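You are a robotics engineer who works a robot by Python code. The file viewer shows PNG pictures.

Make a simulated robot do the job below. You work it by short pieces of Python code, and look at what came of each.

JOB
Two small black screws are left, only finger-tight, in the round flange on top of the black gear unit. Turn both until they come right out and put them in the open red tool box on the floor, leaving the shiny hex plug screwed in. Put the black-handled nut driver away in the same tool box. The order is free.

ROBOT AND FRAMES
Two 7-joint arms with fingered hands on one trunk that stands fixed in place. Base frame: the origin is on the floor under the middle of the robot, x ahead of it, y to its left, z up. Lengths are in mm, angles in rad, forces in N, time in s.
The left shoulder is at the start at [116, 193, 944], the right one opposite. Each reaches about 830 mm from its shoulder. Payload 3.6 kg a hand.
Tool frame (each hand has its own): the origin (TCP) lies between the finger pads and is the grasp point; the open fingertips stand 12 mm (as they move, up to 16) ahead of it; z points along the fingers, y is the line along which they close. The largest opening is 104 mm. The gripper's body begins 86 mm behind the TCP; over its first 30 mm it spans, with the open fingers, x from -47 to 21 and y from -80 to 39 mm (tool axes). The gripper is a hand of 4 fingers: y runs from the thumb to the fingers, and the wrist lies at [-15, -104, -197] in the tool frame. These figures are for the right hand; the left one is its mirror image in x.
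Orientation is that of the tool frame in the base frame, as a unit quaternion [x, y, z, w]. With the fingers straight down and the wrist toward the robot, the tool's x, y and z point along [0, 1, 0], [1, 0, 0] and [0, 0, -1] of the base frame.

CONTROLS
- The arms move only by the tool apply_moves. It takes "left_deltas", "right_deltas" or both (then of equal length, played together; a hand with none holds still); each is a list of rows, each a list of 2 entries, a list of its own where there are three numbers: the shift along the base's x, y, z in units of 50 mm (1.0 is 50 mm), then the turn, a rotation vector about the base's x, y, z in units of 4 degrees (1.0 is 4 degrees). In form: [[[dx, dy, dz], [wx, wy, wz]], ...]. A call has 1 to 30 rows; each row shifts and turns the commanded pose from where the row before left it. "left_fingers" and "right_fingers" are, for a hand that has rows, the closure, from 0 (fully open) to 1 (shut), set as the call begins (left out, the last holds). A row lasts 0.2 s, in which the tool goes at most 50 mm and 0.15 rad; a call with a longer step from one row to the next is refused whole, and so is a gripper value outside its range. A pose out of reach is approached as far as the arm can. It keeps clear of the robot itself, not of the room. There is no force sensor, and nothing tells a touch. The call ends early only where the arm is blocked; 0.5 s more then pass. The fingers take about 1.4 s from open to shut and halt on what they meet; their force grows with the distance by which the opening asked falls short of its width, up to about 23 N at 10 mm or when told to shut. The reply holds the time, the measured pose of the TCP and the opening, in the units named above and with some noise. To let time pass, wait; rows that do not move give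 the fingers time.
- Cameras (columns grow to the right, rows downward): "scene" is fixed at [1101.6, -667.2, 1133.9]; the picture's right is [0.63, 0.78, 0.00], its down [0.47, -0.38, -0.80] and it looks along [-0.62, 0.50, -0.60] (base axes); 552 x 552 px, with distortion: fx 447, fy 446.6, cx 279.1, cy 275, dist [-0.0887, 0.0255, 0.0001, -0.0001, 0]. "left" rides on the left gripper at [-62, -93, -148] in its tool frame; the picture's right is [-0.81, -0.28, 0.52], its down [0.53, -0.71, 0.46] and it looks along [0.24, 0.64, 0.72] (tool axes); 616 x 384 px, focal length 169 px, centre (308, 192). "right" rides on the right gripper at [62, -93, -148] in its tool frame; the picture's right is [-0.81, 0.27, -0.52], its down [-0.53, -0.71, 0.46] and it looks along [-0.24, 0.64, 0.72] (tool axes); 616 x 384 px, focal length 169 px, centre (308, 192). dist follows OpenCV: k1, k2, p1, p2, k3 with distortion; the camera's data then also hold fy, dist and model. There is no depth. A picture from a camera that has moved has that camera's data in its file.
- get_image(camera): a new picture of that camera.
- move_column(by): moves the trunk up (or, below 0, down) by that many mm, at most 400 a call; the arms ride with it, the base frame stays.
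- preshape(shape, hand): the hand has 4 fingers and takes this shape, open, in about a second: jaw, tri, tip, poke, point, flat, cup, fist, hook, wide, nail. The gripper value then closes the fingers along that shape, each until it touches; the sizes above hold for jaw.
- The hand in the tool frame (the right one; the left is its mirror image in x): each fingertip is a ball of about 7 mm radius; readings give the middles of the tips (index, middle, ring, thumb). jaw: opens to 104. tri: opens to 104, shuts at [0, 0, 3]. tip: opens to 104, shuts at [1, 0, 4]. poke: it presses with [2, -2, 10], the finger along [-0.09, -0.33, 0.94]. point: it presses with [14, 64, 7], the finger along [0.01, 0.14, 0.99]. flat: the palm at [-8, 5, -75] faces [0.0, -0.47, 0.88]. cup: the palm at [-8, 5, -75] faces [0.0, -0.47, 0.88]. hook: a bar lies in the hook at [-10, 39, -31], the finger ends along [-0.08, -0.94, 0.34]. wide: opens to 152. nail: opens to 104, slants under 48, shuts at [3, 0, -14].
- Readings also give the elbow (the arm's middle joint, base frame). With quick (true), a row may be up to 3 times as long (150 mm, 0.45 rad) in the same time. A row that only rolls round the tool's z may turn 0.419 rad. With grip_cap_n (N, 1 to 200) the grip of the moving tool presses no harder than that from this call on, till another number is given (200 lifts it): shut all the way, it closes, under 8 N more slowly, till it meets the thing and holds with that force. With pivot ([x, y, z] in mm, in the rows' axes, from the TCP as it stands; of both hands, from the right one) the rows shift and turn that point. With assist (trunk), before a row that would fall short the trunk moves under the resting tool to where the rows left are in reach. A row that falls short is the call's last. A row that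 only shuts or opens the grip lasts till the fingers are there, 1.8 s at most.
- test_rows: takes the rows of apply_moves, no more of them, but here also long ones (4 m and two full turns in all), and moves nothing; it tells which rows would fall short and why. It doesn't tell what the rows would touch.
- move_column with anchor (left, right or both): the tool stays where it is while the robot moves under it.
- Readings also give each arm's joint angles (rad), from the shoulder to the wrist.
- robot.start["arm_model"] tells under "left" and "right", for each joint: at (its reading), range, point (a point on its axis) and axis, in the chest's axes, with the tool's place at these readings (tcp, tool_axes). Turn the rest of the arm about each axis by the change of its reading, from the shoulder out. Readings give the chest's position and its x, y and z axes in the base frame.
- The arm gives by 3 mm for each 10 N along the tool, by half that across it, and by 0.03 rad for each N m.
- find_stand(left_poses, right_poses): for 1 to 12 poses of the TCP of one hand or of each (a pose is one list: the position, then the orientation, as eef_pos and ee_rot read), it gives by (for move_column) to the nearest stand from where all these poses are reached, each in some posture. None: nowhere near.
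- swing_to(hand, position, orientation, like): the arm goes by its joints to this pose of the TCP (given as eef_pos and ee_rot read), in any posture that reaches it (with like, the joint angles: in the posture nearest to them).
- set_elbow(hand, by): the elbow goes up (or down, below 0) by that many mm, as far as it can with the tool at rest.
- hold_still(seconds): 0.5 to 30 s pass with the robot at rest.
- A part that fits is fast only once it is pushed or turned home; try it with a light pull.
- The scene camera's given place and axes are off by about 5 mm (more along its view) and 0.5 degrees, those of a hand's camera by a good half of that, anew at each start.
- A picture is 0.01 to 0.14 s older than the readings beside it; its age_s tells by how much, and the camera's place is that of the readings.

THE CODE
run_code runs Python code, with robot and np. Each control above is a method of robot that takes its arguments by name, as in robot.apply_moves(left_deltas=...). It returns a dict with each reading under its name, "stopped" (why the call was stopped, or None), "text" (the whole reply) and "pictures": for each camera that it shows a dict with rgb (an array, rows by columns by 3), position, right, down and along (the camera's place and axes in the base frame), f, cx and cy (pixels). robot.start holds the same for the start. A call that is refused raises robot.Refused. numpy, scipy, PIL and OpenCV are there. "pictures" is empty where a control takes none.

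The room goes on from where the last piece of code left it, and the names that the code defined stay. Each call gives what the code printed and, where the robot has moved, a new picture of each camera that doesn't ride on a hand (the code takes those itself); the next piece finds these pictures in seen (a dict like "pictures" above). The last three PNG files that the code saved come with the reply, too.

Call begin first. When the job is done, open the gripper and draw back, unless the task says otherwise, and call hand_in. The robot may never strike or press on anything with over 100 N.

Request:
begin()

```text
The code runs in /workdir/runs/start0.
time: 0.0
left_eef_pos: [557.1, 116.7, 896.0]
left_ee_rot: [0.707, 0.707, 0.0, 0.0]
left_grip_width: 103.7
left_shape: jaw
left_fingertips: [[-6.0, 58.3, 3.9], [10.6, 59.4, 4.3], [28.5, 60.3, -0.4], [0.3, -59.0, 2.0]]
left_joint angles: [2.082, 0.576, -0.784, 1.998, 0.99, -2.011, 1.007]
left_elbow: [387.8, 346.1, 910.4]
right_eef_pos: [463.6, -372.7, 917.8]
right_ee_rot: [0.707, 0.707, 0.0, 0.0]
right_grip_width: 103.5
right_shape: jaw
right_fingertips: [[6.0, 58.1, 2.7], [-10.9, 58.8, 4.2], [-28.0, 58.7, -0.1], [0.5, -58.1, 2.5]]
right_joint angles: [1.157, 2.025, -0.14, 2.075, 1.826, -1.059, 0.452]
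right_elbow: [84.6, -476.0, 1078.8]
trunk travel left (down, up): [-175.0, 361.0]
chest position: [100.0, 0.8, 956.9]
chest axes: [[0.756, 0.0, -0.6546], [0.0, 1.0, 0.0], [0.6546, 0.0, 0.756]]
at 0 s; pictures: scene
```

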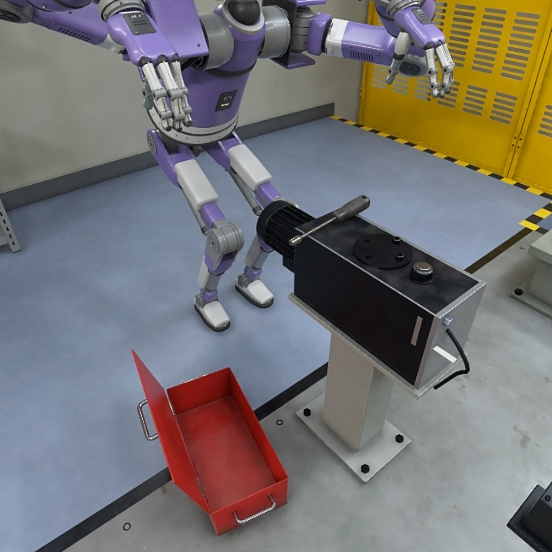

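```python
from PIL import Image
import cv2, json
print(robot.start.keys())
for k,v in robot.start.items():
    if k not in('pictures','text'): print(k,v)
def save(p,name,scale=1,crop=None):
    im=Image.fromarray(p['rgb'])
    if crop: im=im.crop(crop)
    if scale!=1: im=im.resize((int(im.width*scale),int(im.height*scale)),Image.LANCZOS)
    im.save(name)
P={}
for c in ['scene','left','right']:
    r=robot.get_image(camera=c); P[c]=r['pictures'][c]
    print({k:v for k,v in P[c].items() if k!='rgb'})
save(P['scene'],'s.png',4,(240,170,500,410))
save(P['left'],'l.png',2);save(P['right'],'r.png',2)
```

```text
dict_keys(['stopped', 'text', 'time', 'left_eef_pos', 'left_ee_rot', 'left_grip_width', 'left_shape', 'left_fingertips', 'left_joint angles', 'left_elbow', 'right_eef_pos', 'right_ee_rot', 'right_grip_width', 'right_shape', 'right_fingertips', 'right_joint angles', 'right_elbow', 'trunk travel left (down, up)', 'chest position', 'chest axes', 'pictures', 'arm_model'])
stopped None
time 0.0
left_eef_pos [557.1, 116.7, 896.0]
left_ee_rot [0.707, 0.707, 0.0, 0.0]
left_grip_width 103.7
left_shape jaw
left_fingertips [[-6.0, 58.3, 3.9], [10.6, 59.4, 4.3], [28.5, 60.3, -0.4], [0.3, -59.0, 2.0]]
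left_joint angles [2.082, 0.576, -0.784, 1.998, 0.99, -2.011, 1.007]
left_elbow [387.8, 346.1, 910.4]
right_eef_pos [463.6, -372.7, 917.8]
right_ee_rot [0.707, 0.707, 0.0, 0.0]
right_grip_width 103.5
right_shape jaw
right_fingertips [[6.0, 58.1, 2.7], [-10.9, 58.8, 4.2], [-28.0, 58.7, -0.1], [0.5, -58.1, 2.5]]
right_joint angles [1.157, 2.025, -0.14, 2.075, 1.826, -1.059, 0.452]
right_elbow [84.6, -476.0, 1078.8]
trunk travel left (down, up) [-175.0, 361.0]
chest position [100.0, 0.8, 956.9]
chest axes [[0.756, 0.0, -0.6546], [0.0, 1.0, 0.0], [0.6546, 0.0, 0.756]]
arm_model {'left': {'at': [2.08253, 0.57578, -0.78383, 1.99893, 0.98925, -2.0101, 1.00671], 'range': [[-1.15192, 2.96706], [-0.40143, 2.56563], [-2.56563, 2.56563], [0.03491, 2.51327], [-2.86234, 2.86234], [-2.00713, 2.00713], [-3.00197, 3.00197]], 'point': [[20.0, 124.6, 0.0], [20.0, 192.6, 0.0], [88.5, 243.6, 38.5], [247.8, 345.2, 151.7], [238.1, 282.0, 224.1], [176.6, 132.2, 334.3], [230.4, 132.2, 322.7]], 'axis': [[0.0, -1.0, 0.0], [-0.4897, 0.0, 0.8719], [-0.7313, -0.5445, -0.4107], [0.6819, -0.594, -0.4268], [0.3142, 0.7648, -0.5624], [-0.1773, -0.5347, -0.8262], [-0.9777, 0.0, 0.2099]], 'slides': [False, False, False, False, False, False, False], 'tcp': [384.7, 117.2, 253.5], 'tool_axes': [[0.0, 1.0, 0.0], [0.756, 0.0, 0.6545], [0.6545, 0.0, -0.756]]}, 'right': {'at': [1.15628, 2.02493, -0.13928, 2.0745, 1.82614, -1.05924, 0.45221], 'range': [[-1.15192, 2.96706], [-0.40143, 2.56563], [-2.56563, 2.56563], [0.03491, 2.51327], [-2.86234, 2.86234], [-2.00713, 2.00713], [-3.00197, 3.00197]], 'point': [[20.0, -124.6, 0.0], [20.0, -192.6, 0.0], [-17.6, -276.7, 16.5], [-90.3, -474.8, 80.1], [-34.1, -463.5, 157.9], [91.9, -389.0, 288.1], [145.6, -389.0, 276.6]], 'axis': [[0.0, -1.0, 0.0], [-0.4027, 0.0, -0.9153],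 [-0.4015, -0.8986, 0.1766], [-0.7587, 0.4344, 0.4854], [0.6431, 0.3804, 0.6647], [0.0909, -0.8997, 0.4269], [0.9779, -0.0005, -0.2093]], 'slides': [False, False, False, False, False, False, False], 'tcp': [300.0, -374.1, 207.4], 'tool_axes': [[0.0006, 1.0, 0.0004], [0.7556, -0.0007, 0.655], [0.655, -0.0001, -0.7556]]}}
{'position': array([1101.6, -667.2, 1133.9]), 'right': array([0.6255, 0.7802, 0.    ]), 'down': array([ 0.4689, -0.3759, -0.7993]), 'along': array([-0.6236,  0.5   , -0.601 ]), 'f': 447.0, 'cx': 279.1, 'cy': 275.0, 'fy': 446.6, 'dist': array([-0.0887,  0.0255,  0.0001, -0.0001,  0.    ]), 'model': 'radial', 'age_s': 0.061}
{'position': array([ 464. ,   54. , 1043.6]), 'right': array([-0.2735, -0.8112, -0.5169]), 'down': array([-0.714 ,  0.5313, -0.456 ]), 'along': array([ 0.6445,  0.2444, -0.7245]), 'f': 168.6, 'cx': 308.0, 'cy': 192.0, 'age_s': 0.021}
{'position': array([ 369. , -313.3, 1067.6]), 'right': array([ 0.2748, -0.8108,  0.5168]), 'down': array([-0.7145, -0.5319, -0.4546]), 'along': array([ 0.6434, -0.2443, -0.7256]), 'f': 168.6, 'cx': 308.0, 'cy': 192.0, 'age_s': 0.031}
at 0 s; pictures: s.png, l.png, r.png
```

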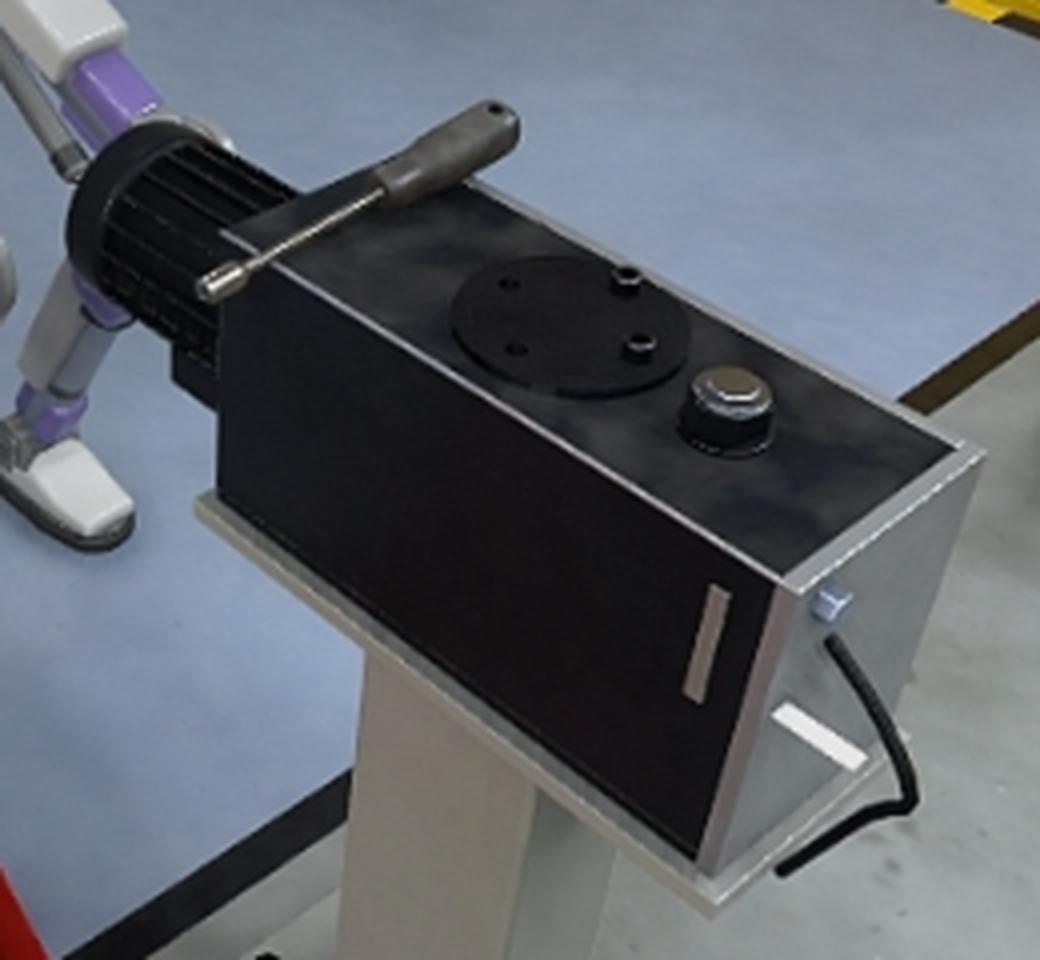

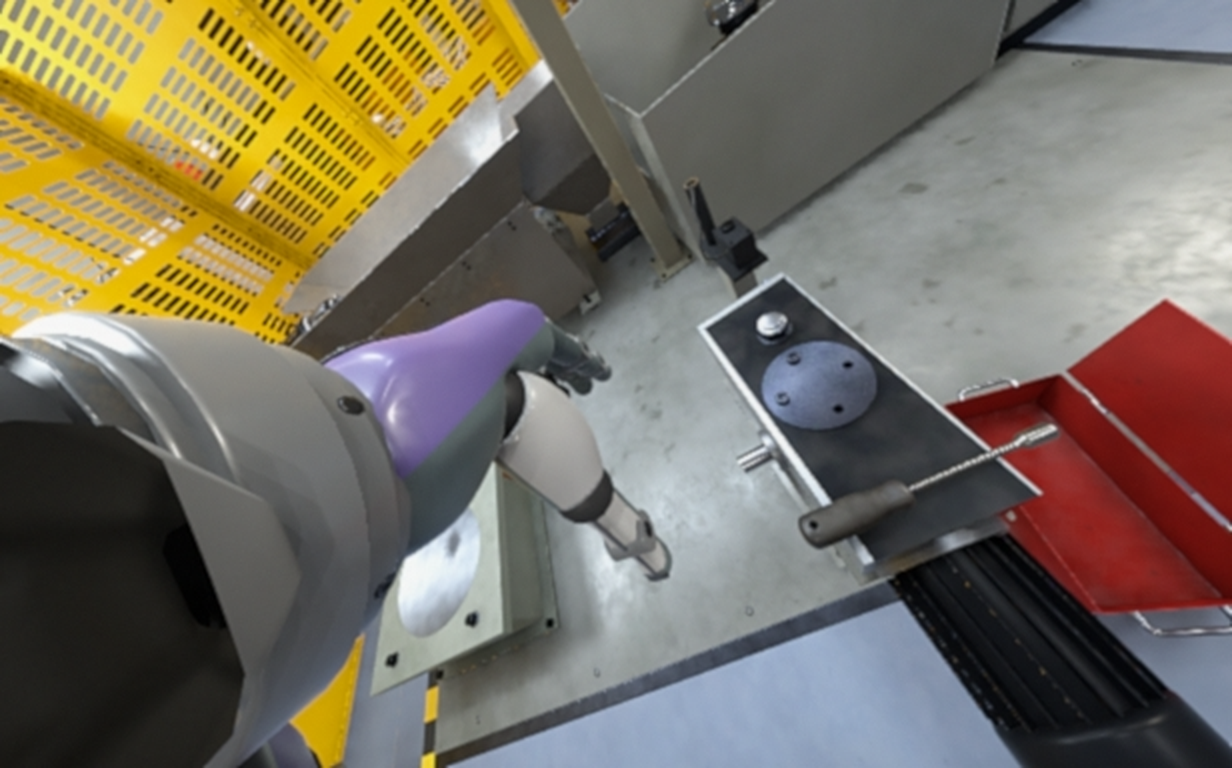

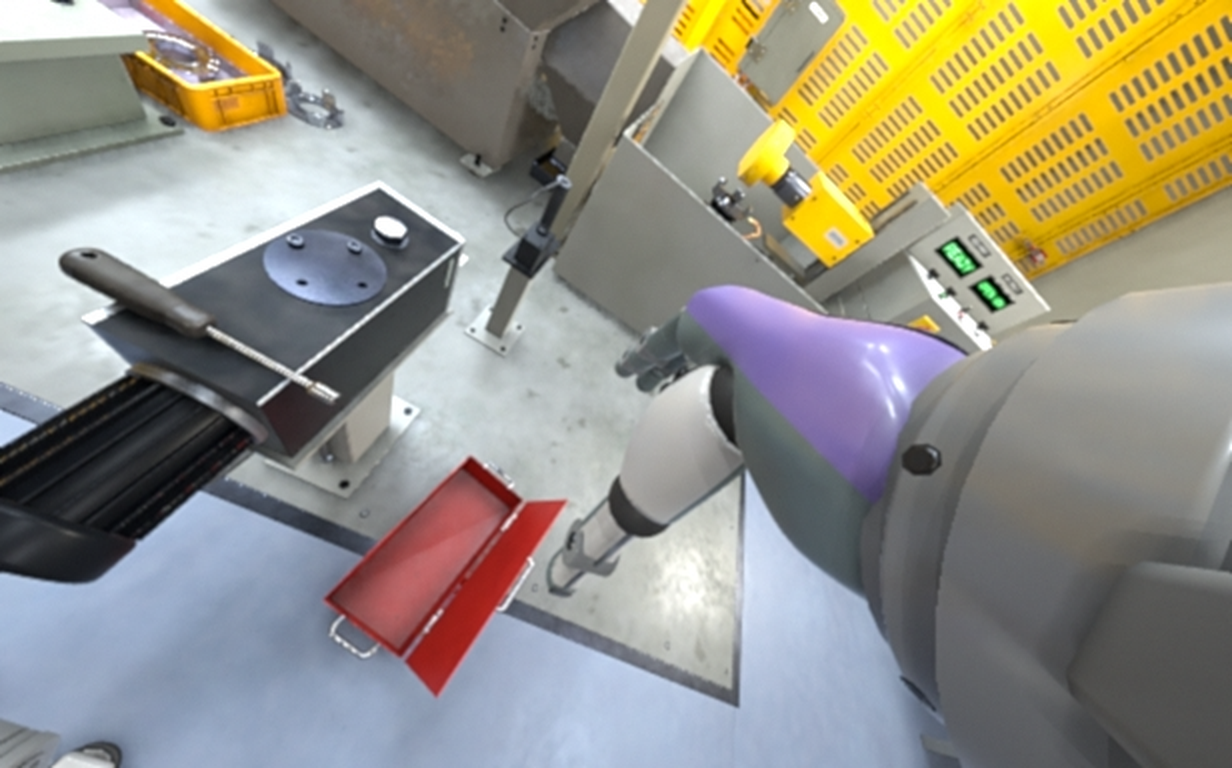

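```python
from scipy.spatial.transform import Rotation as Rot
def ray(p,uv):
    u,v=uv
    if 'dist' in p:
        K=np.array([[p['f'],0,p['cx']],[0,p['fy'],p['cy']],[0,0,1]])
        x,y=cv2.undistortPoints(np.array([[[u,v]]],float),K,np.array(p['dist']))[0,0]
    else:
        x=(u-p['cx'])/p['f'];y=(v-p['cy'])/p['f']
    d=x*np.array(p['right'])+y*np.array(p['down'])+np.array(p['along'])
    return np.array(p['position'],float),d/np.linalg.norm(d)
def proj(p,X):
    d=np.array(X,float)-p['position']
    x,y,z=d@p['right'],d@p['down'],d@p['along']
    x/=z;y/=z
    if 'dist' in p:
        k=p['dist'];r2=x*x+y*y;s=1+k[0]*r2+k[1]*r2*r2
        return np.array([p['cx']+p['f']*x*s,p['cy']+p['fy']*y*s])
    return np.array([p['cx']+p['f']*x,p['cy']+p['f']*y])
def tri(obs):
    A=np.zeros((3,3));b=np.zeros(3)
    rs=[ray(p,uv) for p,uv in obs]
    for o,d in rs:
        M=np.eye(3)-np.outer(d,d);A+=M;b+=M@o
    X=np.linalg.solve(A,b)
    return X.round(1),[round(float(np.linalg.norm(np.cross(X-o,d))),1) for o,d in rs]
def onz(p,uv,z):
    o,d=ray(p,uv);return (o+d*(z-o[2])/d[2]).round(1)
S=lambda u,v:(P['scene'],(240+u/4-.5,170+v/4-.5))
L=lambda u,v:(P['left'],(u/2-.5,v/2-.5))
R=lambda u,v:(P['right'],(u/2-.5,v/2-.5))
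S1=lambda u,v:(P['scene'],(u,v))
for n,o in dict(sA=[S(627,274),L(782,398),R(295,239)],sB=[S(640,342),L(794,357),R(355,246)],
  h1=[S(510,284),L(838,409),R(302,283)],h2=[S(516,349),L(848,365),R(362,286)],plug=[S(732,382),L(771,322),R(390,226)],
  hend=[S(497,107),L(813,525),R(87,255)],sock=[S(205,292),L(1055,430),R(335,398)],neck=[S(385,190),L(911,489),R(208,329)],
  c1=[S(222,232),L(1040,492),R(258,404)],c2=[S(985,455),L(699,327),R(380,182)],c3=[S(795,592),L(783,274),R(465,241)],
  b1=[S1(288,477),R(471,457)],b2=[S1(230,367),R(325,599)],b3=[S1(212,512),R(524,501),L(1065,373)],b4=[S1(166,388),R(402,657)],lid1=[S1(132,349),R(437,696)],lid2=[R(567,499),L(1165,300)]).items():
    print(n,tri(o))
```

```text
sA (array([652.8,   0. , 649.8]), [1.6, 2.8, 2.2])
sB (array([694.1, -40.7, 647.4]), [1.3, 2.1, 1.8])
h1 (array([612.8, -40.6, 639.2]), [2.8, 4.8, 3.1])
h2 (array([653.2, -80.9, 637.8]), [2.6, 4.3, 2.8])
plug (array([750.4, -46.8, 657.5]), [1.4, 2.0, 2.4])
hend (array([515.4,  49.7, 672. ]), [3.1, 6.8, 5.3])
sock (array([ 513.8, -159. ,  631.4]), [5.2, 6.4, 1.6])
neck (array([514.5, -37.5, 648.3]), [2.9, 5.5, 5.3])
c1 (array([ 476.4, -114.7,  632.3]), [6.3, 9.2, 3.6])
c2 (array([839.9,  31.7, 631.8]), [1.9, 2.0, 0.3])
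c3 (array([ 839.2, -112.8,  628.9]), [0.5, 2.3, 2.4])
b1 (array([ 697.7, -318.2,  144.2]), [1.2, 1.2])
b2 (array([ 339.2, -237.6,  153. ]), [0.5, 0.5])
b3 (array([ 659.7, -497.8,  143.1]), [3.0, 0.7, 2.7])
b4 (array([ 298.2, -416.5,  156.6]), [3.4, 3.4])
lid1 (array([ 283.9, -472. ,  334. ]), [3.0, 3.0])
lid2 (array([ 654.3, -552.9,  314.7]), [0.8, 0.8])
at 0 s; pictures: none, as the robot has not moved
```

```python
R0=Rot.from_quat([0.70710678,0.70710678,0,0])
def ori(yaw,tilt=0,tilty=0):
    return Rot.from_euler('z',yaw,degrees=True)*R0*Rot.from_euler('x',tilt,degrees=True)*Rot.from_euler('y',tilty,degrees=True)
def pose(p,r): return [float(x) for x in p]+[float(x) for x in r.as_quat()]
for hand in ['left','right']:
  for nm,p in [('A',[653,0,645]),('B',[694,-41,645])]:
    out=[]
    for yaw in range(-150,151,30):
        try:
            r=robot.find_stand(**{hand+'_poses':[pose(p,ori(yaw))]})
            out.append((yaw,r.get('by')))
        except Exception as e: out.append((yaw,str(e)))
    print(hand,nm,out)
print(r['text'])
for p in [[500,-370,30],[420,-350,30],[420,-350,60],[420,-350,100],[380,-330,30]]:
    print(p,robot.find_stand(right_poses=[pose(p,ori(0))])['text'])
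```

```text
left A [(-150, None), (-120, None), (-90, -100.0), (-60, -100.0), (-30, 0.0), (0, 0.0), (30, -100.0), (60, -100.0), (90, None), (120, None), (150, None)]
left B [(-150, None), (-120, None), (-90, None), (-60, -100.0), (-30, -100.0), (0, -100.0), (30, -100.0), (60, None), (90, None), (120, None), (150, None)]
right A [(-150, None), (-120, None), (-90, None), (-60, 0.0), (-30, -100.0), (0, 0.0), (30, 0.0), (60, -100.0), (90, -100.0), (120, None), (150, None)]
right B [(-150, None), (-120, None), (-90, None), (-60, -100.0), (-30, -100.0), (0, -100.0), (30, -100.0), (60, -100.0), (90, -100.0), (120, None), (150, None)]
by: None
[500, -370, 30] by: None
[420, -350, 30] by: None
[420, -350, 60] by: None
[420, -350, 100] by: None
[380, -330, 30] by: None
at 0 s; pictures: scene
```

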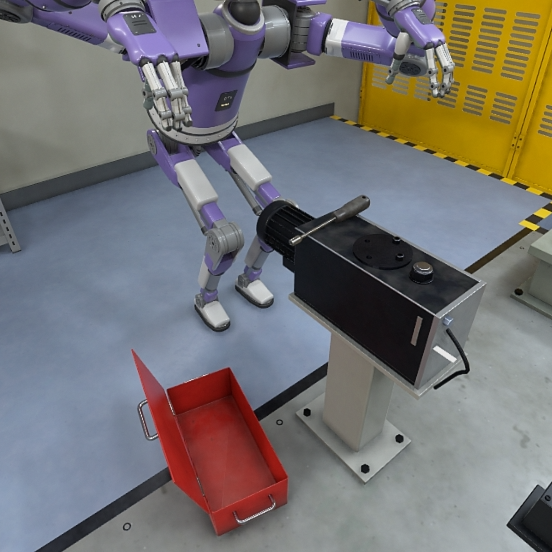

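```python
for x,y in [(380,-335),(430,-350),(500,-370)]:
  for z in [60,120,160,200,250,300]:
    out=[]
    for yaw in [-60,-20,20]:
      for tilt in [0,20,37]:
        r=robot.find_stand(right_poses=[pose([x,y,z],ori(yaw,tilt))])
        if r.get('by') is not None: out.append((yaw,tilt,r.get('by')))
    print(x,y,z,out)
print(ori(0,37).as_matrix().round(2))
```

```text
380 -335 60 []
380 -335 120 [(-60, 0, -100.0), (-60, 20, -100.0), (-20, 0, -100.0), (-20, 20, -100.0), (20, 0, -100.0), (20, 20, -100.0)]
380 -335 160 [(-60, 0, -100.0), (-60, 20, -100.0), (-60, 37, -100.0), (-20, 0, -100.0), (-20, 20, -100.0), (-20, 37, -100.0), (20, 0, -100.0), (20, 20, -100.0), (20, 37, -100.0)]
380 -335 200 [(-60, 0, -100.0), (-60, 20, -100.0), (-60, 37, -100.0), (-20, 0, -100.0), (-20, 20, -100.0), (-20, 37, -100.0), (20, 0, -100.0), (20, 20, -100.0), (20, 37, -100.0)]
380 -335 250 [(-60, 0, -100.0), (-60, 20, -100.0), (-60, 37, -100.0), (-20, 0, -100.0), (-20, 20, -100.0), (-20, 37, -100.0), (20, 0, -100.0), (20, 20, -100.0), (20, 37, -100.0)]
380 -335 300 [(-60, 0, -100.0), (-60, 20, -100.0), (-60, 37, -100.0), (-20, 0, -100.0), (-20, 20, -100.0), (-20, 37, -100.0), (20, 0, -100.0), (20, 20, -100.0), (20, 37, -100.0)]
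430 -350 60 []
430 -350 120 [(-60, 0, -100.0), (-60, 20, -100.0), (-20, 0, -100.0)]
430 -350 160 [(-60, 0, -100.0), (-60, 20, -100.0), (-60, 37, -100.0), (-20, 0, -100.0), (-20, 20, -100.0), (20, 0, -100.0), (20, 20, -100.0)]
430 -350 200 [(-60, 0, -100.0), (-60, 20, -100.0), (-60, 37, -100.0), (-20, 0, -100.0), (-20, 20, -100.0), (-20, 37, -100.0), (20, 0, -100.0), (20, 20, -100.0), (20, 37, -100.0)]
430 -350 250 [(-60, 0, -100.0), (-60, 20, -100.0), (-60, 37, -100.0), (-20, 0, -100.0), (-20, 20, -100.0), (-20, 37, -100.0), (20, 0, -100.0), (20, 20, -100.0), (20, 37, -100.0)]
430 -350 300 [(-60, 0, -100.0), (-60, 20, -100.0), (-60, 37, -100.0), (-20, 0, -100.0), (-20, 20, -100.0), (-20, 37, -100.0), (20, 0, -100.0), (20, 20, -100.0), (20, 37, -100.0)]
500 -370 60 []
500 -370 120 []
500 -370 160 [(-60, 0, -100.0), (-20, 0, -100.0)]
500 -370 200 [(-60, 0, -100.0), (-60, 20, -100.0), (-20, 0, -100.0), (-20, 20, -100.0), (20, 0, -100.0), (20, 20, -100.0)]
500 -370 250 [(-60, 0, -100.0), (-60, 20, -100.0), (-60, 37, -100.0), (-20, 0, -100.0), (-20, 20, -100.0), (-20, 37, -100.0), (20, 0, -100.0), (20, 20, -100.0), (20, 37, -100.0)]
500 -370 300 [(-60, 0, -100.0), (-60, 20, -100.0), (-60, 37, -100.0), (-20, 0, -100.0), (-20, 20, -100.0), (-20, 37, -100.0), (20, 0, -100.0), (20, 20, -100.0), (20, 37, -100.0)]
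[[ 0.   0.8 -0.6]
 [ 1.   0.   0. ]
 [ 0.  -0.6 -0.8]]
at 0 s; pictures: scene
```

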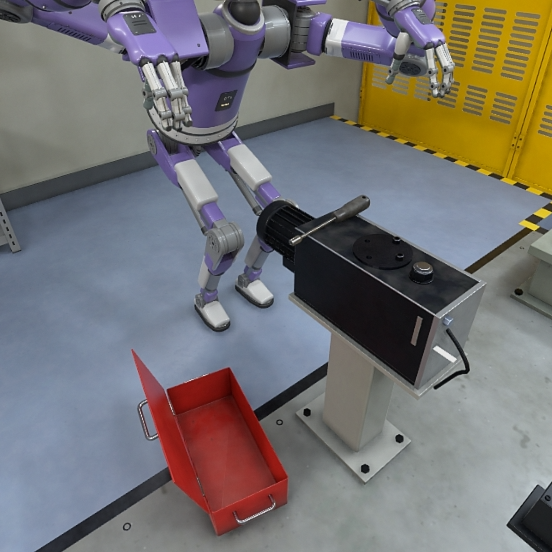

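```python
ST={'r':robot.start}
def upd(r):
    if 'right_eef_pos' in r: ST['r']=r
    if r.get('stopped'): print('STOPPED',r['stopped'])
    return r
def cur(h):
    r=ST['r'];return np.array(r[h+'_eef_pos'],float),Rot.from_quat(r[h+'_ee_rot'])
def show(h='right'):
    r=ST['r'];p,q=cur(h);e=(q*R0.inv()).as_euler('ZYX',degrees=True)
    print('t',r['time'],h,p,'ypr',e.round(1),'w',r[h+'_grip_width'],'j',np.round(r[h+'_joint angles'],2),'elb',r[h+'_elbow'],'trunk',r['trunk travel left (down, up)'])
def rows_for(dp,rv,step=30,astep=6):
    n=max(1,int(np.ceil(max(np.linalg.norm(dp)/step,np.degrees(np.linalg.norm(rv))/astep))))
    return [[list(map(float,np.array(dp)/n/50)),list(map(float,np.degrees(rv)/n/4))] for _ in range(n)]
def play(h,rows,**kw):
    for i in range(0,len(rows),30):
        r=upd(robot.apply_moves(**{h+'_deltas':rows[i:i+30]},**kw))
        if r.get('stopped'): break
    return r
def goto(h,p=None,q=None,step=30,astep=6,test=False,**kw):
    p0,q0=cur(h)
    dp=np.zeros(3) if p is None else np.array(p,float)-p0
    rv=np.zeros(3) if q is None else (q*q0.inv()).as_rotvec()
    rows=rows_for(dp,rv,step,astep)
    if test: return robot.test_rows(**{h+'_deltas':rows[:30]})['text']
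    return play(h,rows,**kw)
def rel(h,dp=(0,0,0),rv=(0,0,0),step=30,astep=6,**kw):
    return play(h,rows_for(np.array(dp,float),np.radians(rv),step,astep),**kw)
def fing(h,v,n=3,**kw):
    return upd(robot.apply_moves(**{h+'_deltas':[[[0,0,0],[0,0,0]]]*n,h+'_fingers':v},**kw))
def pic(c):
    return robot.get_image(camera=c)['pictures'][c]
r=upd(robot.move_column(by=-50));print(r['text'])
```

```text
time: 1.2
left_eef_pos: [557.0, 116.3, 848.2]
left_ee_rot: [0.707, 0.707, 0.0, 0.001]
left_grip_width: 103.7
left_shape: jaw
left_fingertips: [[-6.0, 58.3, 3.9], [10.6, 59.4, 4.3], [28.5, 60.3, -0.4], [0.3, -59.0, 2.0]]
left_joint angles: [2.18, 0.611, -0.817, 2.047, 1.061, -2.012, 1.07]
left_elbow: [397.4, 355.8, 864.7]
right_eef_pos: [462.9, -374.2, 868.3]
right_ee_rot: [0.707, 0.707, 0.001, 0.0]
right_grip_width: 103.5
right_shape: jaw
right_fingertips: [[6.0, 58.1, 2.7], [-10.9, 58.8, 4.2], [-28.0, 58.7, -0.1], [0.5, -58.1, 2.5]]
right_joint angles: [1.379, 1.904, -0.176, 2.105, 1.763, -1.227, 0.478]
right_elbow: [97.2, -488.8, 983.2]
trunk travel left (down, up): [-125.0, 411.0]
chest position: [115.7, -1.0, 902.0]
chest axes: [[0.7223, 0.0, -0.6916], [0.0, 1.0, -0.0001], [0.6916, 0.0, 0.7223]]
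at 1 s; pictures: scene
```

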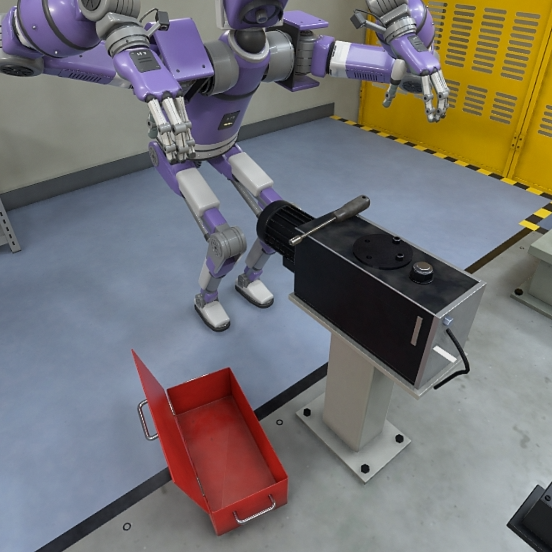

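```python
print(goto('left',[560,260,850],ori(-20),test=True))
goto('left',[560,260,850],ori(-20));show('left')
print(goto('right',[640,-60,780],ori(20),test=True))
goto('right',[640,-60,780],ori(20));show()
r=upd(robot.preshape(shape='tip',hand='right'));print(r['text'])
p=pic('right');save(p,'r.png',2)
p=pic('left');save(p,'l.png',2)
```

```text
every row is in reach
left fingertips at the last pose, as now bent (base frame): [[613.0, 235.0, 846.0], [620.0, 251.0, 845.0], [626.0, 267.0, 849.0], [505.0, 281.0, 847.0]]
t 2.7 left [558.8 259.8 850.2] ypr [-20.   0.   0.] w 103.7 j [ 2.18  1.13 -0.81  1.94  1.46 -1.58  0.4 ] elb [288.6, 466.5, 880.0] trunk [-125.0, 411.0]
every row is in reach
right fingertips at the last pose, as now bent (base frame): [[692.0, -35.0, 776.0], [699.0, -51.0, 775.0], [705.0, -67.0, 779.0], [585.0, -81.0, 777.0]]
t 5.8 right [639.2 -60.9 779.4] ypr [20.   0.1  0.1] w 103.7 j [-0.32  2.55  1.19  1.74  1.47 -0.96  0.88] elb [377.3, -343.7, 1010.1] trunk [-125.0, 411.0]
time: 6.7
left_eef_pos: [558.3, 259.7, 848.7]
left_ee_rot: [0.818, 0.575, 0.0, 0.0]
left_grip_width: 103.7
left_shape: jaw
left_fingertips: [[-6.0, 58.3, 3.9], [10.6, 59.4, 4.3], [28.5, 60.3, -0.4], [0.3, -59.0, 2.0]]
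left_joint angles: [2.162, 1.131, -0.813, 1.943, 1.45, -1.571, 0.401]
left_elbow: [287.5, 466.8, 881.3]
right_eef_pos: [639.4, -61.1, 779.0]
right_ee_rot: [0.574, 0.819, 0.001, 0.0]
right_grip_width: 98.7
right_shape: tip
right_fingertips: [[0.5, 57.7, 3.1], [-9.1, -2.7, -42.6], [-25.6, -6.8, -52.0], [0.5, -58.1, 2.5]]
right_joint angles: [-0.316, 2.552, 1.183, 1.74, 1.466, -0.951, 0.887]
right_elbow: [379.3, -344.9, 1007.9]
trunk travel left (down, up): [-125.0, 411.0]
chest position: [117.8, 0.7, 903.7]
chest axes: [[0.723, 0.0, -0.6908], [0.0, 1.0, 0.0], [0.6908, 0.0, 0.723]]
at 7 s; pictures: scene, r.png, l.png
```

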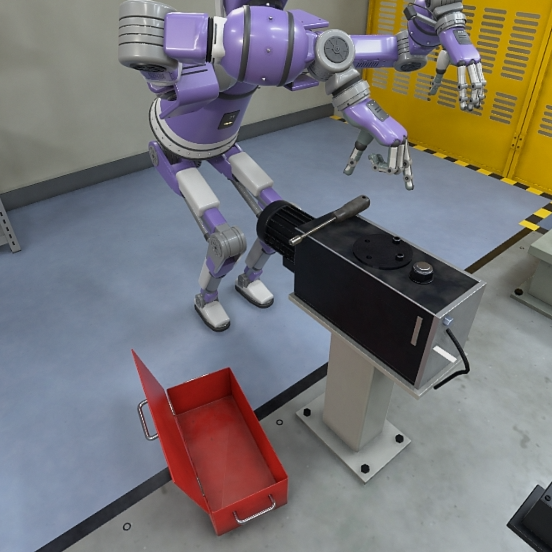

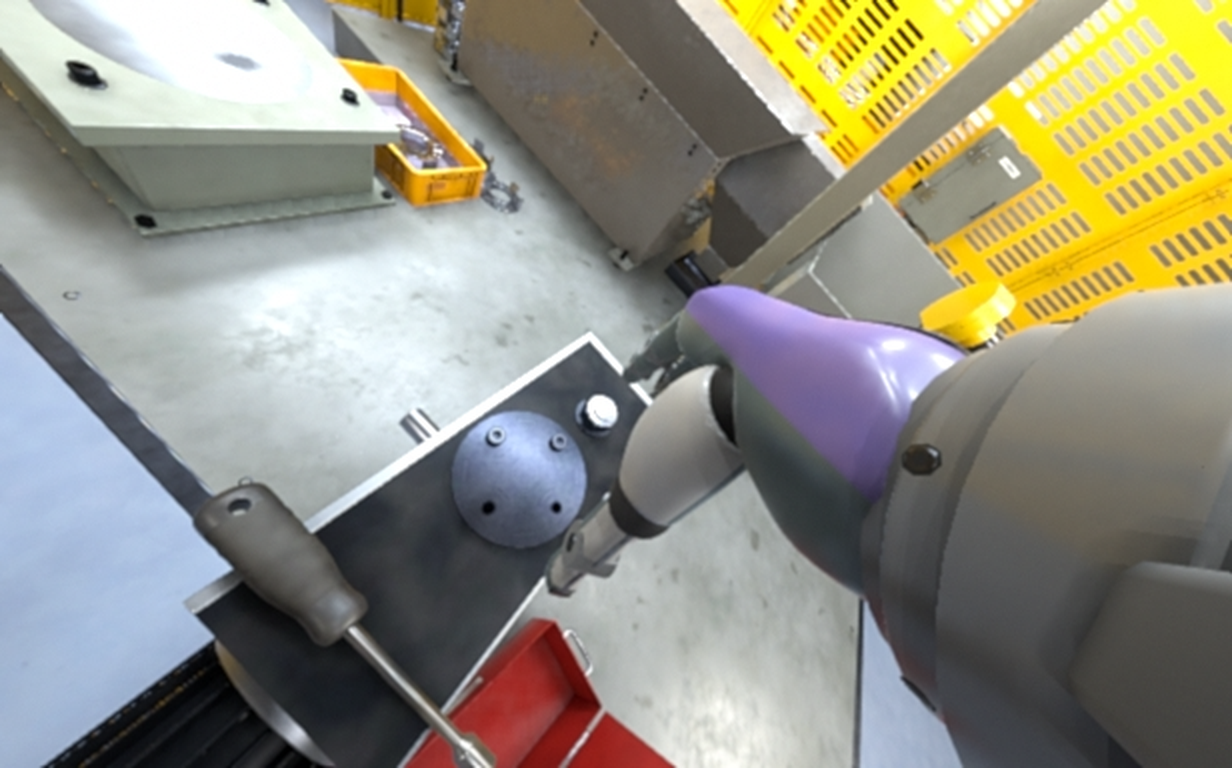

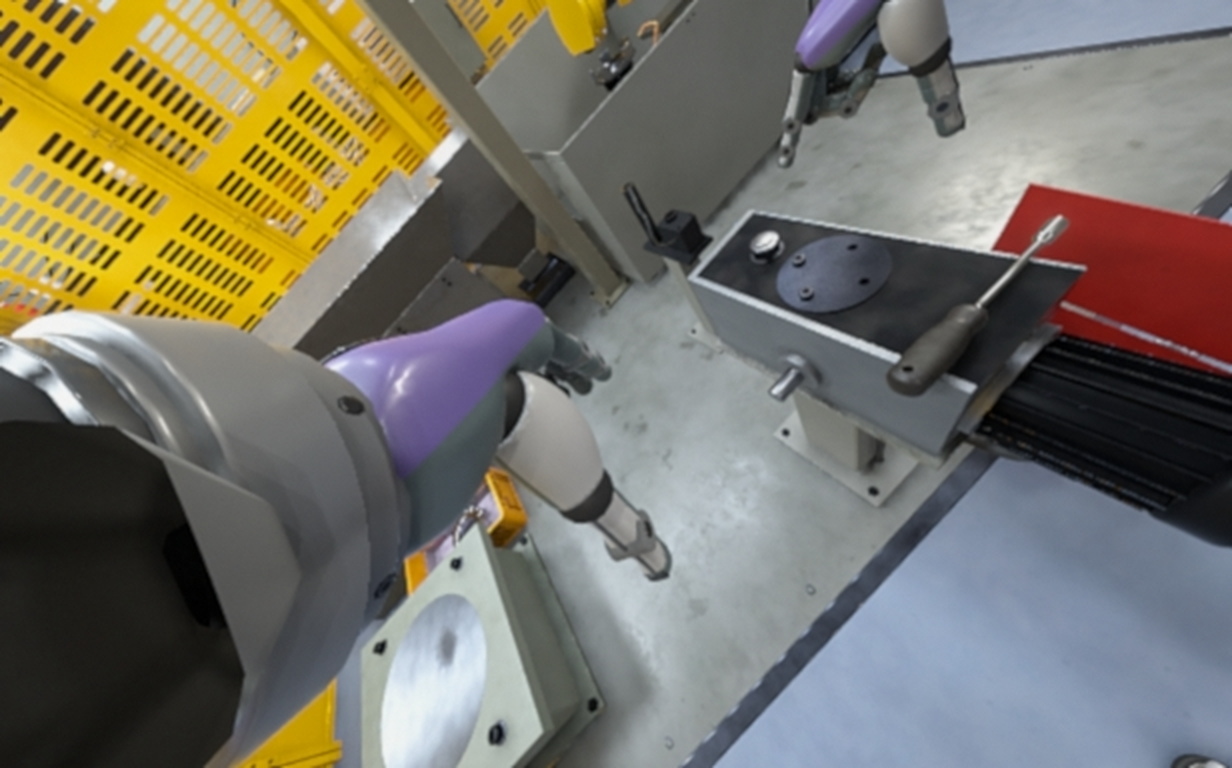

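```python
CAL=[]
def snap(h='right',n=1):
    r=robot.get_image(camera=h);p=r['pictures'][h]
    p['tcp'],p['q']=cur(h)
    return p
print(robot.get_image(camera='right').keys())
for pos,yaw in [([660,-40,710],20),([650,-30,710],60),([660,-40,710],-20),([640,-60,710],-50)]:
    t=goto('right',pos,ori(yaw),test=True);print(t)
    if not t.startswith('every'): continue
    goto('right',pos,ori(yaw));upd(robot.hold_still(seconds=0.5));show()
    CAL.append(snap())
def crop_at(p,X,half=40,scale=6):
    u,v=proj(p,X);u0,v0=int(round(u))-half,int(round(v))-half
    im=Image.fromarray(p['rgb']).crop((u0,v0,u0+2*half,v0+2*half)).resize((2*half*scale,2*half*scale),Image.BICUBIC)
    return im,(u0,v0)
def sheet(ims,name,cols=2):
    w,h=ims[0].size;rows=(len(ims)+cols-1)//cols
    W=Image.new('RGB',(w*cols,h*rows))
    for i,im in enumerate(ims): W.paste(im,((i%cols)*w,(i//cols)*h))
    W.save(name)
cs=[crop_at(p,[665,-35,642],60,5) for p in CAL];print([c[1] for c in cs])
sheet([c[0] for c in cs],'c.png')
```

```text
dict_keys(['stopped', 'text', 'taken', 'pictures'])
right hand would fall short: row 3 (row 3: joint 2 at its end (1 is at the shoulder); short by 18.0 mm and 0.0 rad; another posture of the arm reaches the last pose; with assist the robot looks for a place from which the rows are in reach)
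right fingertips at the last pose, as now bent (base frame): [[715.0, -20.0, 707.0], [661.0, -49.0, 753.0], [663.0, -65.0, 762.0], [605.0, -60.0, 708.0]]
right hand would fall short: row 7 (row 7: joint 2 at its end (1 is at the shoulder); short by 5.0 mm and 0.052 rad; another posture of the arm reaches the last pose; with assist the robot looks for a place from which the rows are in reach)
right fingertips at the last pose, as now bent (base frame): [[679.0, 20.0, 707.0], [657.0, -37.0, 753.0], [669.0, -48.0, 762.0], [621.0, -81.0, 708.0]]
right hand would fall short: row 3, 4, 5, 6, 7 (row 3: joint 2 at its end (1 is at the shoulder); short by 11.0 mm and 0.087 rad; another posture of the arm reaches the last pose; with assist the robot looks for a place from which the rows are in reach)
right fingertips at the last pose, as now bent (base frame): [[715.0, -60.0, 707.0], [655.0, -47.0, 753.0], [645.0, -61.0, 762.0], [605.0, -20.0, 708.0]]
right hand would fall short: row 4, 5, 6, 7, 8, 9, 10, 11, 12 (row 4: joint 2 at its end (1 is at the shoulder); short by 5.0 mm and 0.087 rad; another posture of the arm reaches the last pose; with assist the robot looks for a place from which the rows are in reach)
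right fingertips at the last pose, as now bent (base frame): [[678.0, -104.0, 706.0], [633.0, -63.0, 753.0], [618.0, -70.0, 762.0], [603.0, -14.0, 708.0]]
[]
Traceback (most recent call last):
  File "code7", line 23, in <module>
    sheet([c[0] for c in cs],'c.png')
    ~~~~~^^^^^^^^^^^^^^^^^^^^^^^^^^^^
  File "code7", line 18, in sheet
    w,h=ims[0].size;rows=(len(ims)+cols-1)//cols
        ~~~^^^
IndexError: list index out of range
at 7 s; pictures: scene
```

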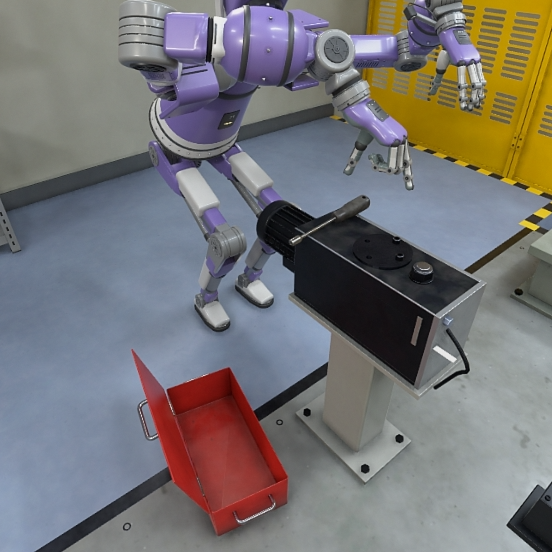

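```python
from scipy.optimize import least_squares
AM=robot.start['arm_model']
def chest():
    r=ST['r'];return np.array(r['chest position'],float),np.array(r['chest axes'],float).T
def fk(h,q,ch=None,pts=False):
    m=AM[h];c,C=ch if ch is not None else chest()
    Rm=np.eye(3);t=np.zeros(3);J=[]
    for i in range(7):
        a=np.array(m['axis'][i]);a=a/np.linalg.norm(a);p=np.array(m['point'][i])
        J.append(c+C@(Rm@p+t))
        Ri=Rot.from_rotvec(a*(q[i]-m['at'][i])).as_matrix()
        t=Rm@(p-Ri@p)+t;Rm=Rm@Ri
    X=c+C@(Rm@np.array(m['tcp'])+t);Q=C@Rm@np.array(m['tool_axes']).T
    return (X,Q,np.array(J)) if pts else (X,Q)
X,Q=fk('right',ST['r']['right_joint angles']);print(X,Q.round(2),cur('right')[0])
def ik(h,p,r,q0,ch=None,w=0.02,marg=0.03):
    rg=np.array(AM[h]['range']);lo,hi=rg[:,0]+marg,rg[:,1]-marg
    q0=np.clip(q0,lo+1e-4,hi-1e-4);Rt=r.as_matrix()
    def f(q):
        X,Q=fk(h,q,ch)
        return np.r_[(X-p)/10,Rot.from_matrix(Q@Rt.T).as_rotvec()*20,w*(q-q0)]
    s=least_squares(f,q0,bounds=(lo,hi));e=f(s.x)
    return s.x,np.linalg.norm(e[:3])*10,np.linalg.norm(e[3:6])/20
rng=np.random.default_rng(0)
def sols(h,p,r,n=25,ch=None):
    rg=np.array(AM[h]['range']);out=[]
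    for i in range(n):
        q,e,a=ik(h,np.array(p,float),r,rng.uniform(rg[:,0],rg[:,1]),ch,w=0.001)
        if e<1 and a<0.01: out.append(q)
    return out
for yaw in [-60,-20,20,60,90]:
    print(yaw)
    for q in sorted(sols('right',[680,-30,646],ori(yaw),14),key=lambda q:q[0]):
        X,Q,J=fk('right',q,pts=True);print('  ',q.round(2),J[3].round(0))
```

```text
[640.29537048 -60.03693551 778.72697459] [[-0.34  0.94 -0.  ]
 [ 0.94  0.34  0.  ]
 [ 0.   -0.   -1.  ]] [639.4 -61.1 779. ]
-60
   [ 1.67 -0.37 -0.3   1.09  2.47  1.93 -1.91] [376. -71. 735.]
   [ 1.7  -0.29 -0.43  1.09  2.64  1.98 -1.83] [387. -90. 738.]
   [ 2.03  0.02 -1.2   1.09 -2.64  1.98 -1.3 ] [ 434. -170.  807.]
   [ 2.03  0.02 -1.2   1.09  0.5  -1.98  1.84] [ 434. -170.  807.]
   [ 2.03  0.02 -1.2   1.09  0.5  -1.98  1.84] [ 434. -170.  807.]
   [ 2.06  0.03 -1.24  1.09 -2.59  1.96 -1.27] [ 436. -172.  813.]
   [ 2.27  0.05 -1.63  1.09 -2.16  1.8  -1.1 ] [ 445. -180.  869.]
-20
   [ 1.47 -0.37 -0.17  1.48 -0.55 -1.67  0.46] [341. -74. 688.]
   [ 1.5  -0.25 -0.31  1.48  2.74  1.73 -2.56] [ 354. -105.  686.]
   [ 1.8   0.18 -0.94  1.48 -2.83  1.76 -1.99] [ 409. -224.  747.]
   [ 1.88  0.23 -1.06  1.48  0.42 -1.73  1.24] [ 417. -237.  766.]
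   [ 2.64  0.19 -2.17  1.48  1.24 -1.12  1.78] [ 434. -228.  967.]
20
   [ 1.6   0.15 -0.55  1.55  0.42 -1.55  0.26] [ 380. -223.  700.]
   [ 1.66  0.24 -0.68  1.55  0.53 -1.5   0.37] [ 388. -247.  717.]
   [ 2.01  0.47 -1.25  1.55  0.87 -1.22  0.7 ] [ 412. -307.  807.]
   [ 2.05  0.48 -1.31  1.55  0.9  -1.19  0.73] [ 413. -310.  817.]
   [ 2.09  0.48 -1.36  1.55  0.93 -1.16  0.75] [ 415. -312.  825.]
   [ 2.4   0.48 -1.81  1.55 -2.02  0.91 -2.21] [ 422. -310.  902.]
   [ 2.65  0.37 -2.19  1.55 -1.86  0.66 -2.07] [ 422. -284.  966.]
60
   [ 1.62 -0.1  -0.07  1.29  0.49 -1.71 -0.75] [ 386. -157.  709.]
   [ 1.62 -0.22  0.1   1.29 -2.83  1.76  2.28] [ 382. -125.  713.]
   [ 1.94  0.42 -1.03  1.29 -1.82  1.19  2.8 ] [ 411. -295.  790.]
   [ 2.12  0.48 -1.36  1.29  1.55 -1.   -0.31] [ 417. -311.  834.]
   [ 2.3   0.49 -1.68  1.29 -1.36  0.83  2.81] [ 421. -313.  878.]
   [ 2.35  0.48 -1.76  1.29  1.85 -0.78 -0.35] [ 422. -312.  890.]
   [ 2.68  0.32 -2.37  1.29 -0.52  0.49  2.41] [ 424. -271.  971.]
90
   [ 1.87  0.09 -0.46  0.88  1.09 -1.66 -1.13] [ 423. -207.  774.]
   [ 1.92  0.16 -0.66  0.88  1.28 -1.57 -1.1 ] [ 426. -225.  786.]
   [ 2.    0.24 -0.93  0.88 -1.62  1.45  2.07] [ 430. -244.  805.]
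   [ 2.35  0.31 -1.8   0.88 -0.81  1.11  1.93] [ 438. -260.  887.]
   [ 2.38  0.3  -1.9   0.88 -0.71  1.08  1.9 ] [ 439. -258.  896.]
at 7 s; pictures: none, as the robot has not moved
```

```python
t=goto('right',[560,-300,900],ori(10),test=True);print(t)
if t.startswith('every'): goto('right',[560,-300,900],ori(10))
show()
tgt=np.array([600,-250,830.]);
qn,e,a=ik('right',tgt,ori(10),np.array([2.2,0.8,-1.2,1.7,1.1,-1.3,0.8]));print(qn.round(2),e,a)
q0=np.array(ST['r']['right_joint angles'])
for s in np.linspace(0,1,9):
    X,Q,J=fk('right',q0+(qn-q0)*s,pts=True);print(X.round(0),J[3].round(0),J[5].round(0))
```

```text
every row is in reach
right fingertips at the last pose, as now bent (base frame): [[618.0, -290.0, 897.0], [560.0, -309.0, 943.0], [559.0, -325.0, 952.0], [503.0, -310.0, 898.0]]
t 9.2 right [ 559.7 -298.   899.3] ypr [ 9.8 -0.2 -0. ] w 98.8 j [ 0.04  1.95  1.22  1.83  1.69 -1.34  0.46] elb [234.7, -471.8, 985.4] trunk [-125.0, 411.0]
[ 2.32  1.07 -1.09  1.87  1.34 -1.49  0.59] 7.179920532893846e-05 3.245315845335856e-07
[ 561. -298.  899.] [ 233. -473.  986.] [ 460. -331. 1096.]
[ 543. -365.  897.] [ 193. -487.  975.] [ 435. -381. 1092.]
[ 526. -410.  880.] [ 166. -498.  949.] [ 416. -423. 1074.]
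[ 518. -429.  853.] [ 156. -504.  916.] [ 408. -449. 1047.]
[ 525. -420.  826.] [ 166. -504.  883.] [ 417. -454. 1019.]
[ 543. -389.  807.] [ 193. -499.  860.] [ 439. -436.  999.]
[ 566. -343.  802.] [ 230. -489.  853.] [ 466. -398.  995.]
[ 586. -293.  811.] [ 271. -473.  866.] [ 488. -344. 1006.]
[ 600. -250.  830.] [ 305. -454.  898.] [ 500. -283. 1027.]
at 9 s; pictures: scene
```

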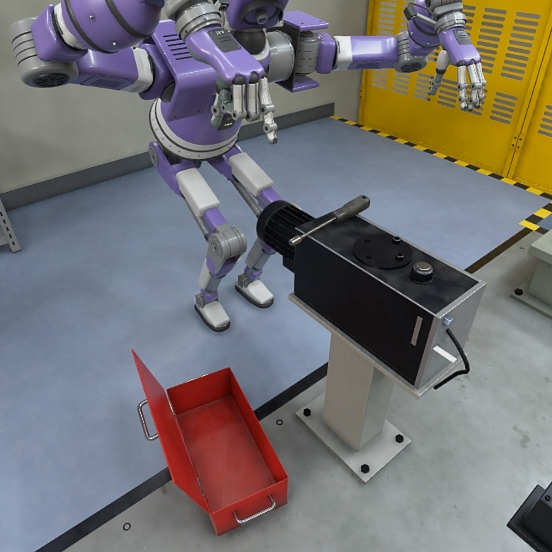

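```python
r=upd(robot.swing_to(hand='right',position=list(map(float,tgt)),orientation=list(map(float,ori(10).as_quat())),like=list(map(float,qn))));show()
goto('right',[650,-60,780],ori(20));show()
CAL=[]
for pos,yaw in [([660,-40,710],20),([650,-30,710],70),([660,-40,710],-10),([640,-60,710],-50)]:
    t=goto('right',pos,ori(yaw),test=True);print(t.split('\n')[0])
    if not t.startswith('every'): continue
    goto('right',pos,ori(yaw));upd(robot.hold_still(seconds=0.5));show()
    CAL.append(snap())
cs=[crop_at(p,[665,-35,642],60,5) for p in CAL];print([c[1] for c in cs])
if cs: sheet([c[0] for c in cs],'c.png')
```

```text
t 13.6 right [ 600.6 -249.3  829.6] ypr [10.   0.1  0.1] w 98.8 j [-0.21  2.04  1.4   1.85  1.56 -1.29  0.61] elb [284.8, -459.2, 945.1] trunk [-125.0, 411.0]
t 15.6 right [649.9 -61.5 780.4] ypr [20.1  0.  -0.2] w 98.8 j [-0.37  2.53  1.37  1.7   1.46 -1.09  0.81] elb [392.5, -348.3, 967.7] trunk [-105.0, 431.0]
right hand would fall short: row 3 (row 3: joint 2 at its end (1 is at the shoulder); short by 13.0 mm and 0.0 rad; another posture of the arm reaches the last pose; with assist the robot looks for a place from which the rows are in reach)
right hand would fall short: row 9 (row 9: joint 2 at its end (1 is at the shoulder); short by 10.0 mm and 0.105 rad; another posture of the arm reaches the last pose; with assist the robot looks for a place from which the rows are in reach)
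right hand would fall short: row 3, 4, 5, 6 (row 3: joint 2 at its end (1 is at the shoulder); short by 12.0 mm and 0.087 rad; another posture of the arm reaches the last pose; with assist the robot looks for a place from which the rows are in reach)
right hand would fall short: row 4, 5, 6, 7, 8, 9, 10, 11, 12 (row 4: joint 2 at its end (1 is at the shoulder); short by 5.0 mm and 0.087 rad; another posture of the arm reaches the last pose; with assist the robot looks for a place from which the rows are in reach)
[]
at 16 s; pictures: scene
```

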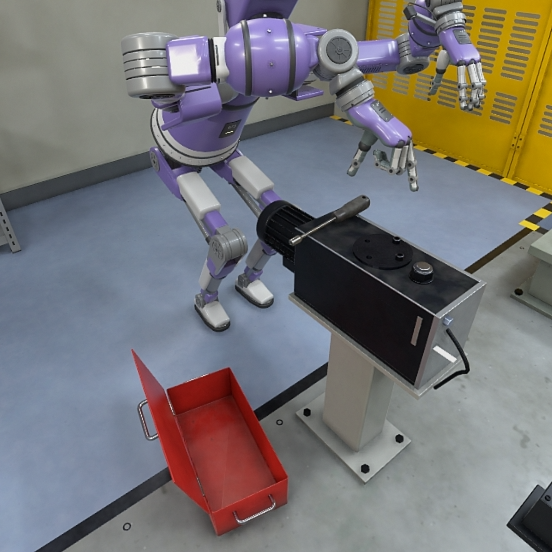

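```python
print(r['text'])
goto('right',[600,-250,850],ori(10));goto('right',[520,-400,880],ori(10));show()
q0=np.array(ST['r']['right_joint angles'])
qn,e,a=ik('right',np.array([520,-400,880.]),ori(10),np.array([1.2,1.57,0,1.8,1.6,-1.4,0.5]));print(qn.round(2),e,a)
for q in sorted(sols('right',[520,-400,880],ori(10),20),key=lambda q:q[0]):
    X,Q,J=fk('right',q,pts=True);print('  ',q.round(2),J[3].round(0))
```

```text
time: 13.6
left_eef_pos: [558.3, 259.7, 848.7]
left_ee_rot: [0.818, 0.575, 0.0, 0.0]
left_grip_width: 103.7
left_shape: jaw
left_fingertips: [[-6.0, 58.3, 3.9], [10.6, 59.4, 4.3], [28.5, 60.3, -0.4], [0.3, -59.0, 2.0]]
left_joint angles: [2.353, 1.134, -0.902, 1.915, 1.522, -1.606, 0.414]
left_elbow: [294.3, 466.7, 875.0]
right_eef_pos: [600.6, -249.3, 829.6]
right_ee_rot: [0.643, 0.766, 0.0, -0.001]
right_grip_width: 98.8
right_shape: tip
right_fingertips: [[0.0, 58.0, 1.3], [-8.7, -3.5, -46.9], [-24.6, -6.3, -55.1], [0.2, -59.8, 2.0]]
right_joint angles: [-0.208, 2.044, 1.405, 1.852, 1.557, -1.292, 0.611]
right_elbow: [284.8, -459.2, 945.1]
trunk travel left (down, up): [-125.0, 411.0]
chest position: [127.2, 0.3, 872.0]
chest axes: [[0.7039, 0.0, -0.7103], [0.0, 1.0, 0.0], [0.7103, 0.0, 0.7039]]
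t 19.2 right [ 520.9 -400.7  880.6] ypr [ 9.7 -0.2  0.1] w 98.8 j [ 0.01  1.69  1.35  1.78  1.68 -1.48  0.19] elb [182.5, -499.3, 919.6] trunk [-120.0, 417.0]
[ 0.86  1.87  0.29  1.79  1.88 -1.22  0.13] 0.0002716646581026479 1.6089754297834128e-06
   [-0.62  1.7   2.04  1.79  1.62 -1.56  0.19] [ 196. -499.  906.]
   [ 0.57  1.74  0.71  1.79  1.75 -1.37  0.17] [ 170. -498.  947.]
   [ 0.61  1.75  0.65  1.79 -1.38  1.36 -2.97] [ 168. -497.  950.]
   [ 0.61  1.75  0.65  1.79 -1.38  1.36 -2.97] [ 168. -497.  950.]
   [ 0.85  2.54 -0.31  1.79 -0.34  0.69  2.67] [ 141. -379. 1134.]
   [ 0.85  2.54 -0.31  1.79 -0.34  0.69  2.67] [ 141. -379. 1134.]
   [ 0.85  2.54 -0.31  1.79 -0.34  0.69  2.67] [ 141. -379. 1134.]
   [ 0.85  2.54 -0.31  1.79 -0.34  0.69  2.67] [ 141. -379. 1134.]
   [ 0.85  2.54 -0.31  1.79 -0.34  0.69  2.67] [ 141. -379. 1134.]
   [ 0.89  2.42 -0.23  1.79  2.57 -0.75 -0.29] [ 134. -406. 1111.]
   [ 0.91  1.93  0.2   1.79  1.93 -1.17  0.11] [ 146. -484.  998.]
   [ 0.92  2.32 -0.16  1.79 -0.74  0.82  2.97] [ 131. -426. 1091.]
   [ 2.43  1.43 -1.01  1.79 -1.54  1.57 -2.95] [ 199. -499.  902.]
   [ 2.65 -0.2   1.25  1.79 -1.29 -1.98 -1.63] [ 427. -158.  985.]
   [ 2.74  1.45 -1.35  1.79 -1.5   1.53 -2.95] [ 192. -500.  912.]
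   [ 2.86  1.45 -1.49  1.79 -1.49  1.51 -2.95] [ 189. -500.  916.]
at 19 s; pictures: scene
```

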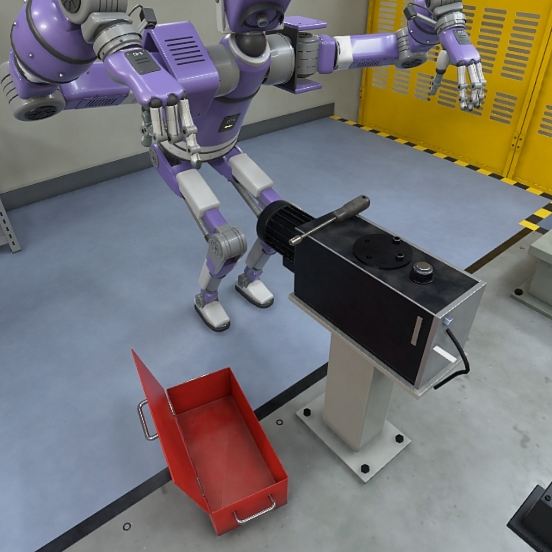

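```python
tgt=np.array([520,-380,880.])
qn,e,a=ik('right',tgt,ori(10),np.array([2.1,1.35,-0.8,1.8,1.55,-1.57,0.3]));print(qn.round(2),e,a)
try:
    r=upd(robot.swing_to(hand='right',position=list(map(float,tgt)),orientation=list(map(float,ori(10).as_quat())),like=list(map(float,qn))));show();print(r['text'][:200])
except robot.Refused as ex: print('ref',ex)
```

```text
[ 2.2   1.38 -0.73  1.84  1.56 -1.63  0.26] 1.8898243757272235e-05 9.612163263013757e-08
t 23.5 right [ 518.5 -380.6  879.5] ypr [10.   0.1  0.1] w 98.8 j [ 0.15  1.73  1.26  1.81  1.71 -1.5   0.25] elb [194.7, -494.8, 918.9] trunk [-120.0, 417.0]
time: 23.5
left_eef_pos: [558.4, 259.3, 848.8]
left_ee_rot: [0.818, 0.575, 0.0, 0.0]
left_grip_width: 103.7
left_shape: jaw
left_fingertips: [[-6.0, 58.3, 3.9], [10.6, 59.4, 4.3], [28.5, 60.3, -0.4],
at 24 s; pictures: scene
```

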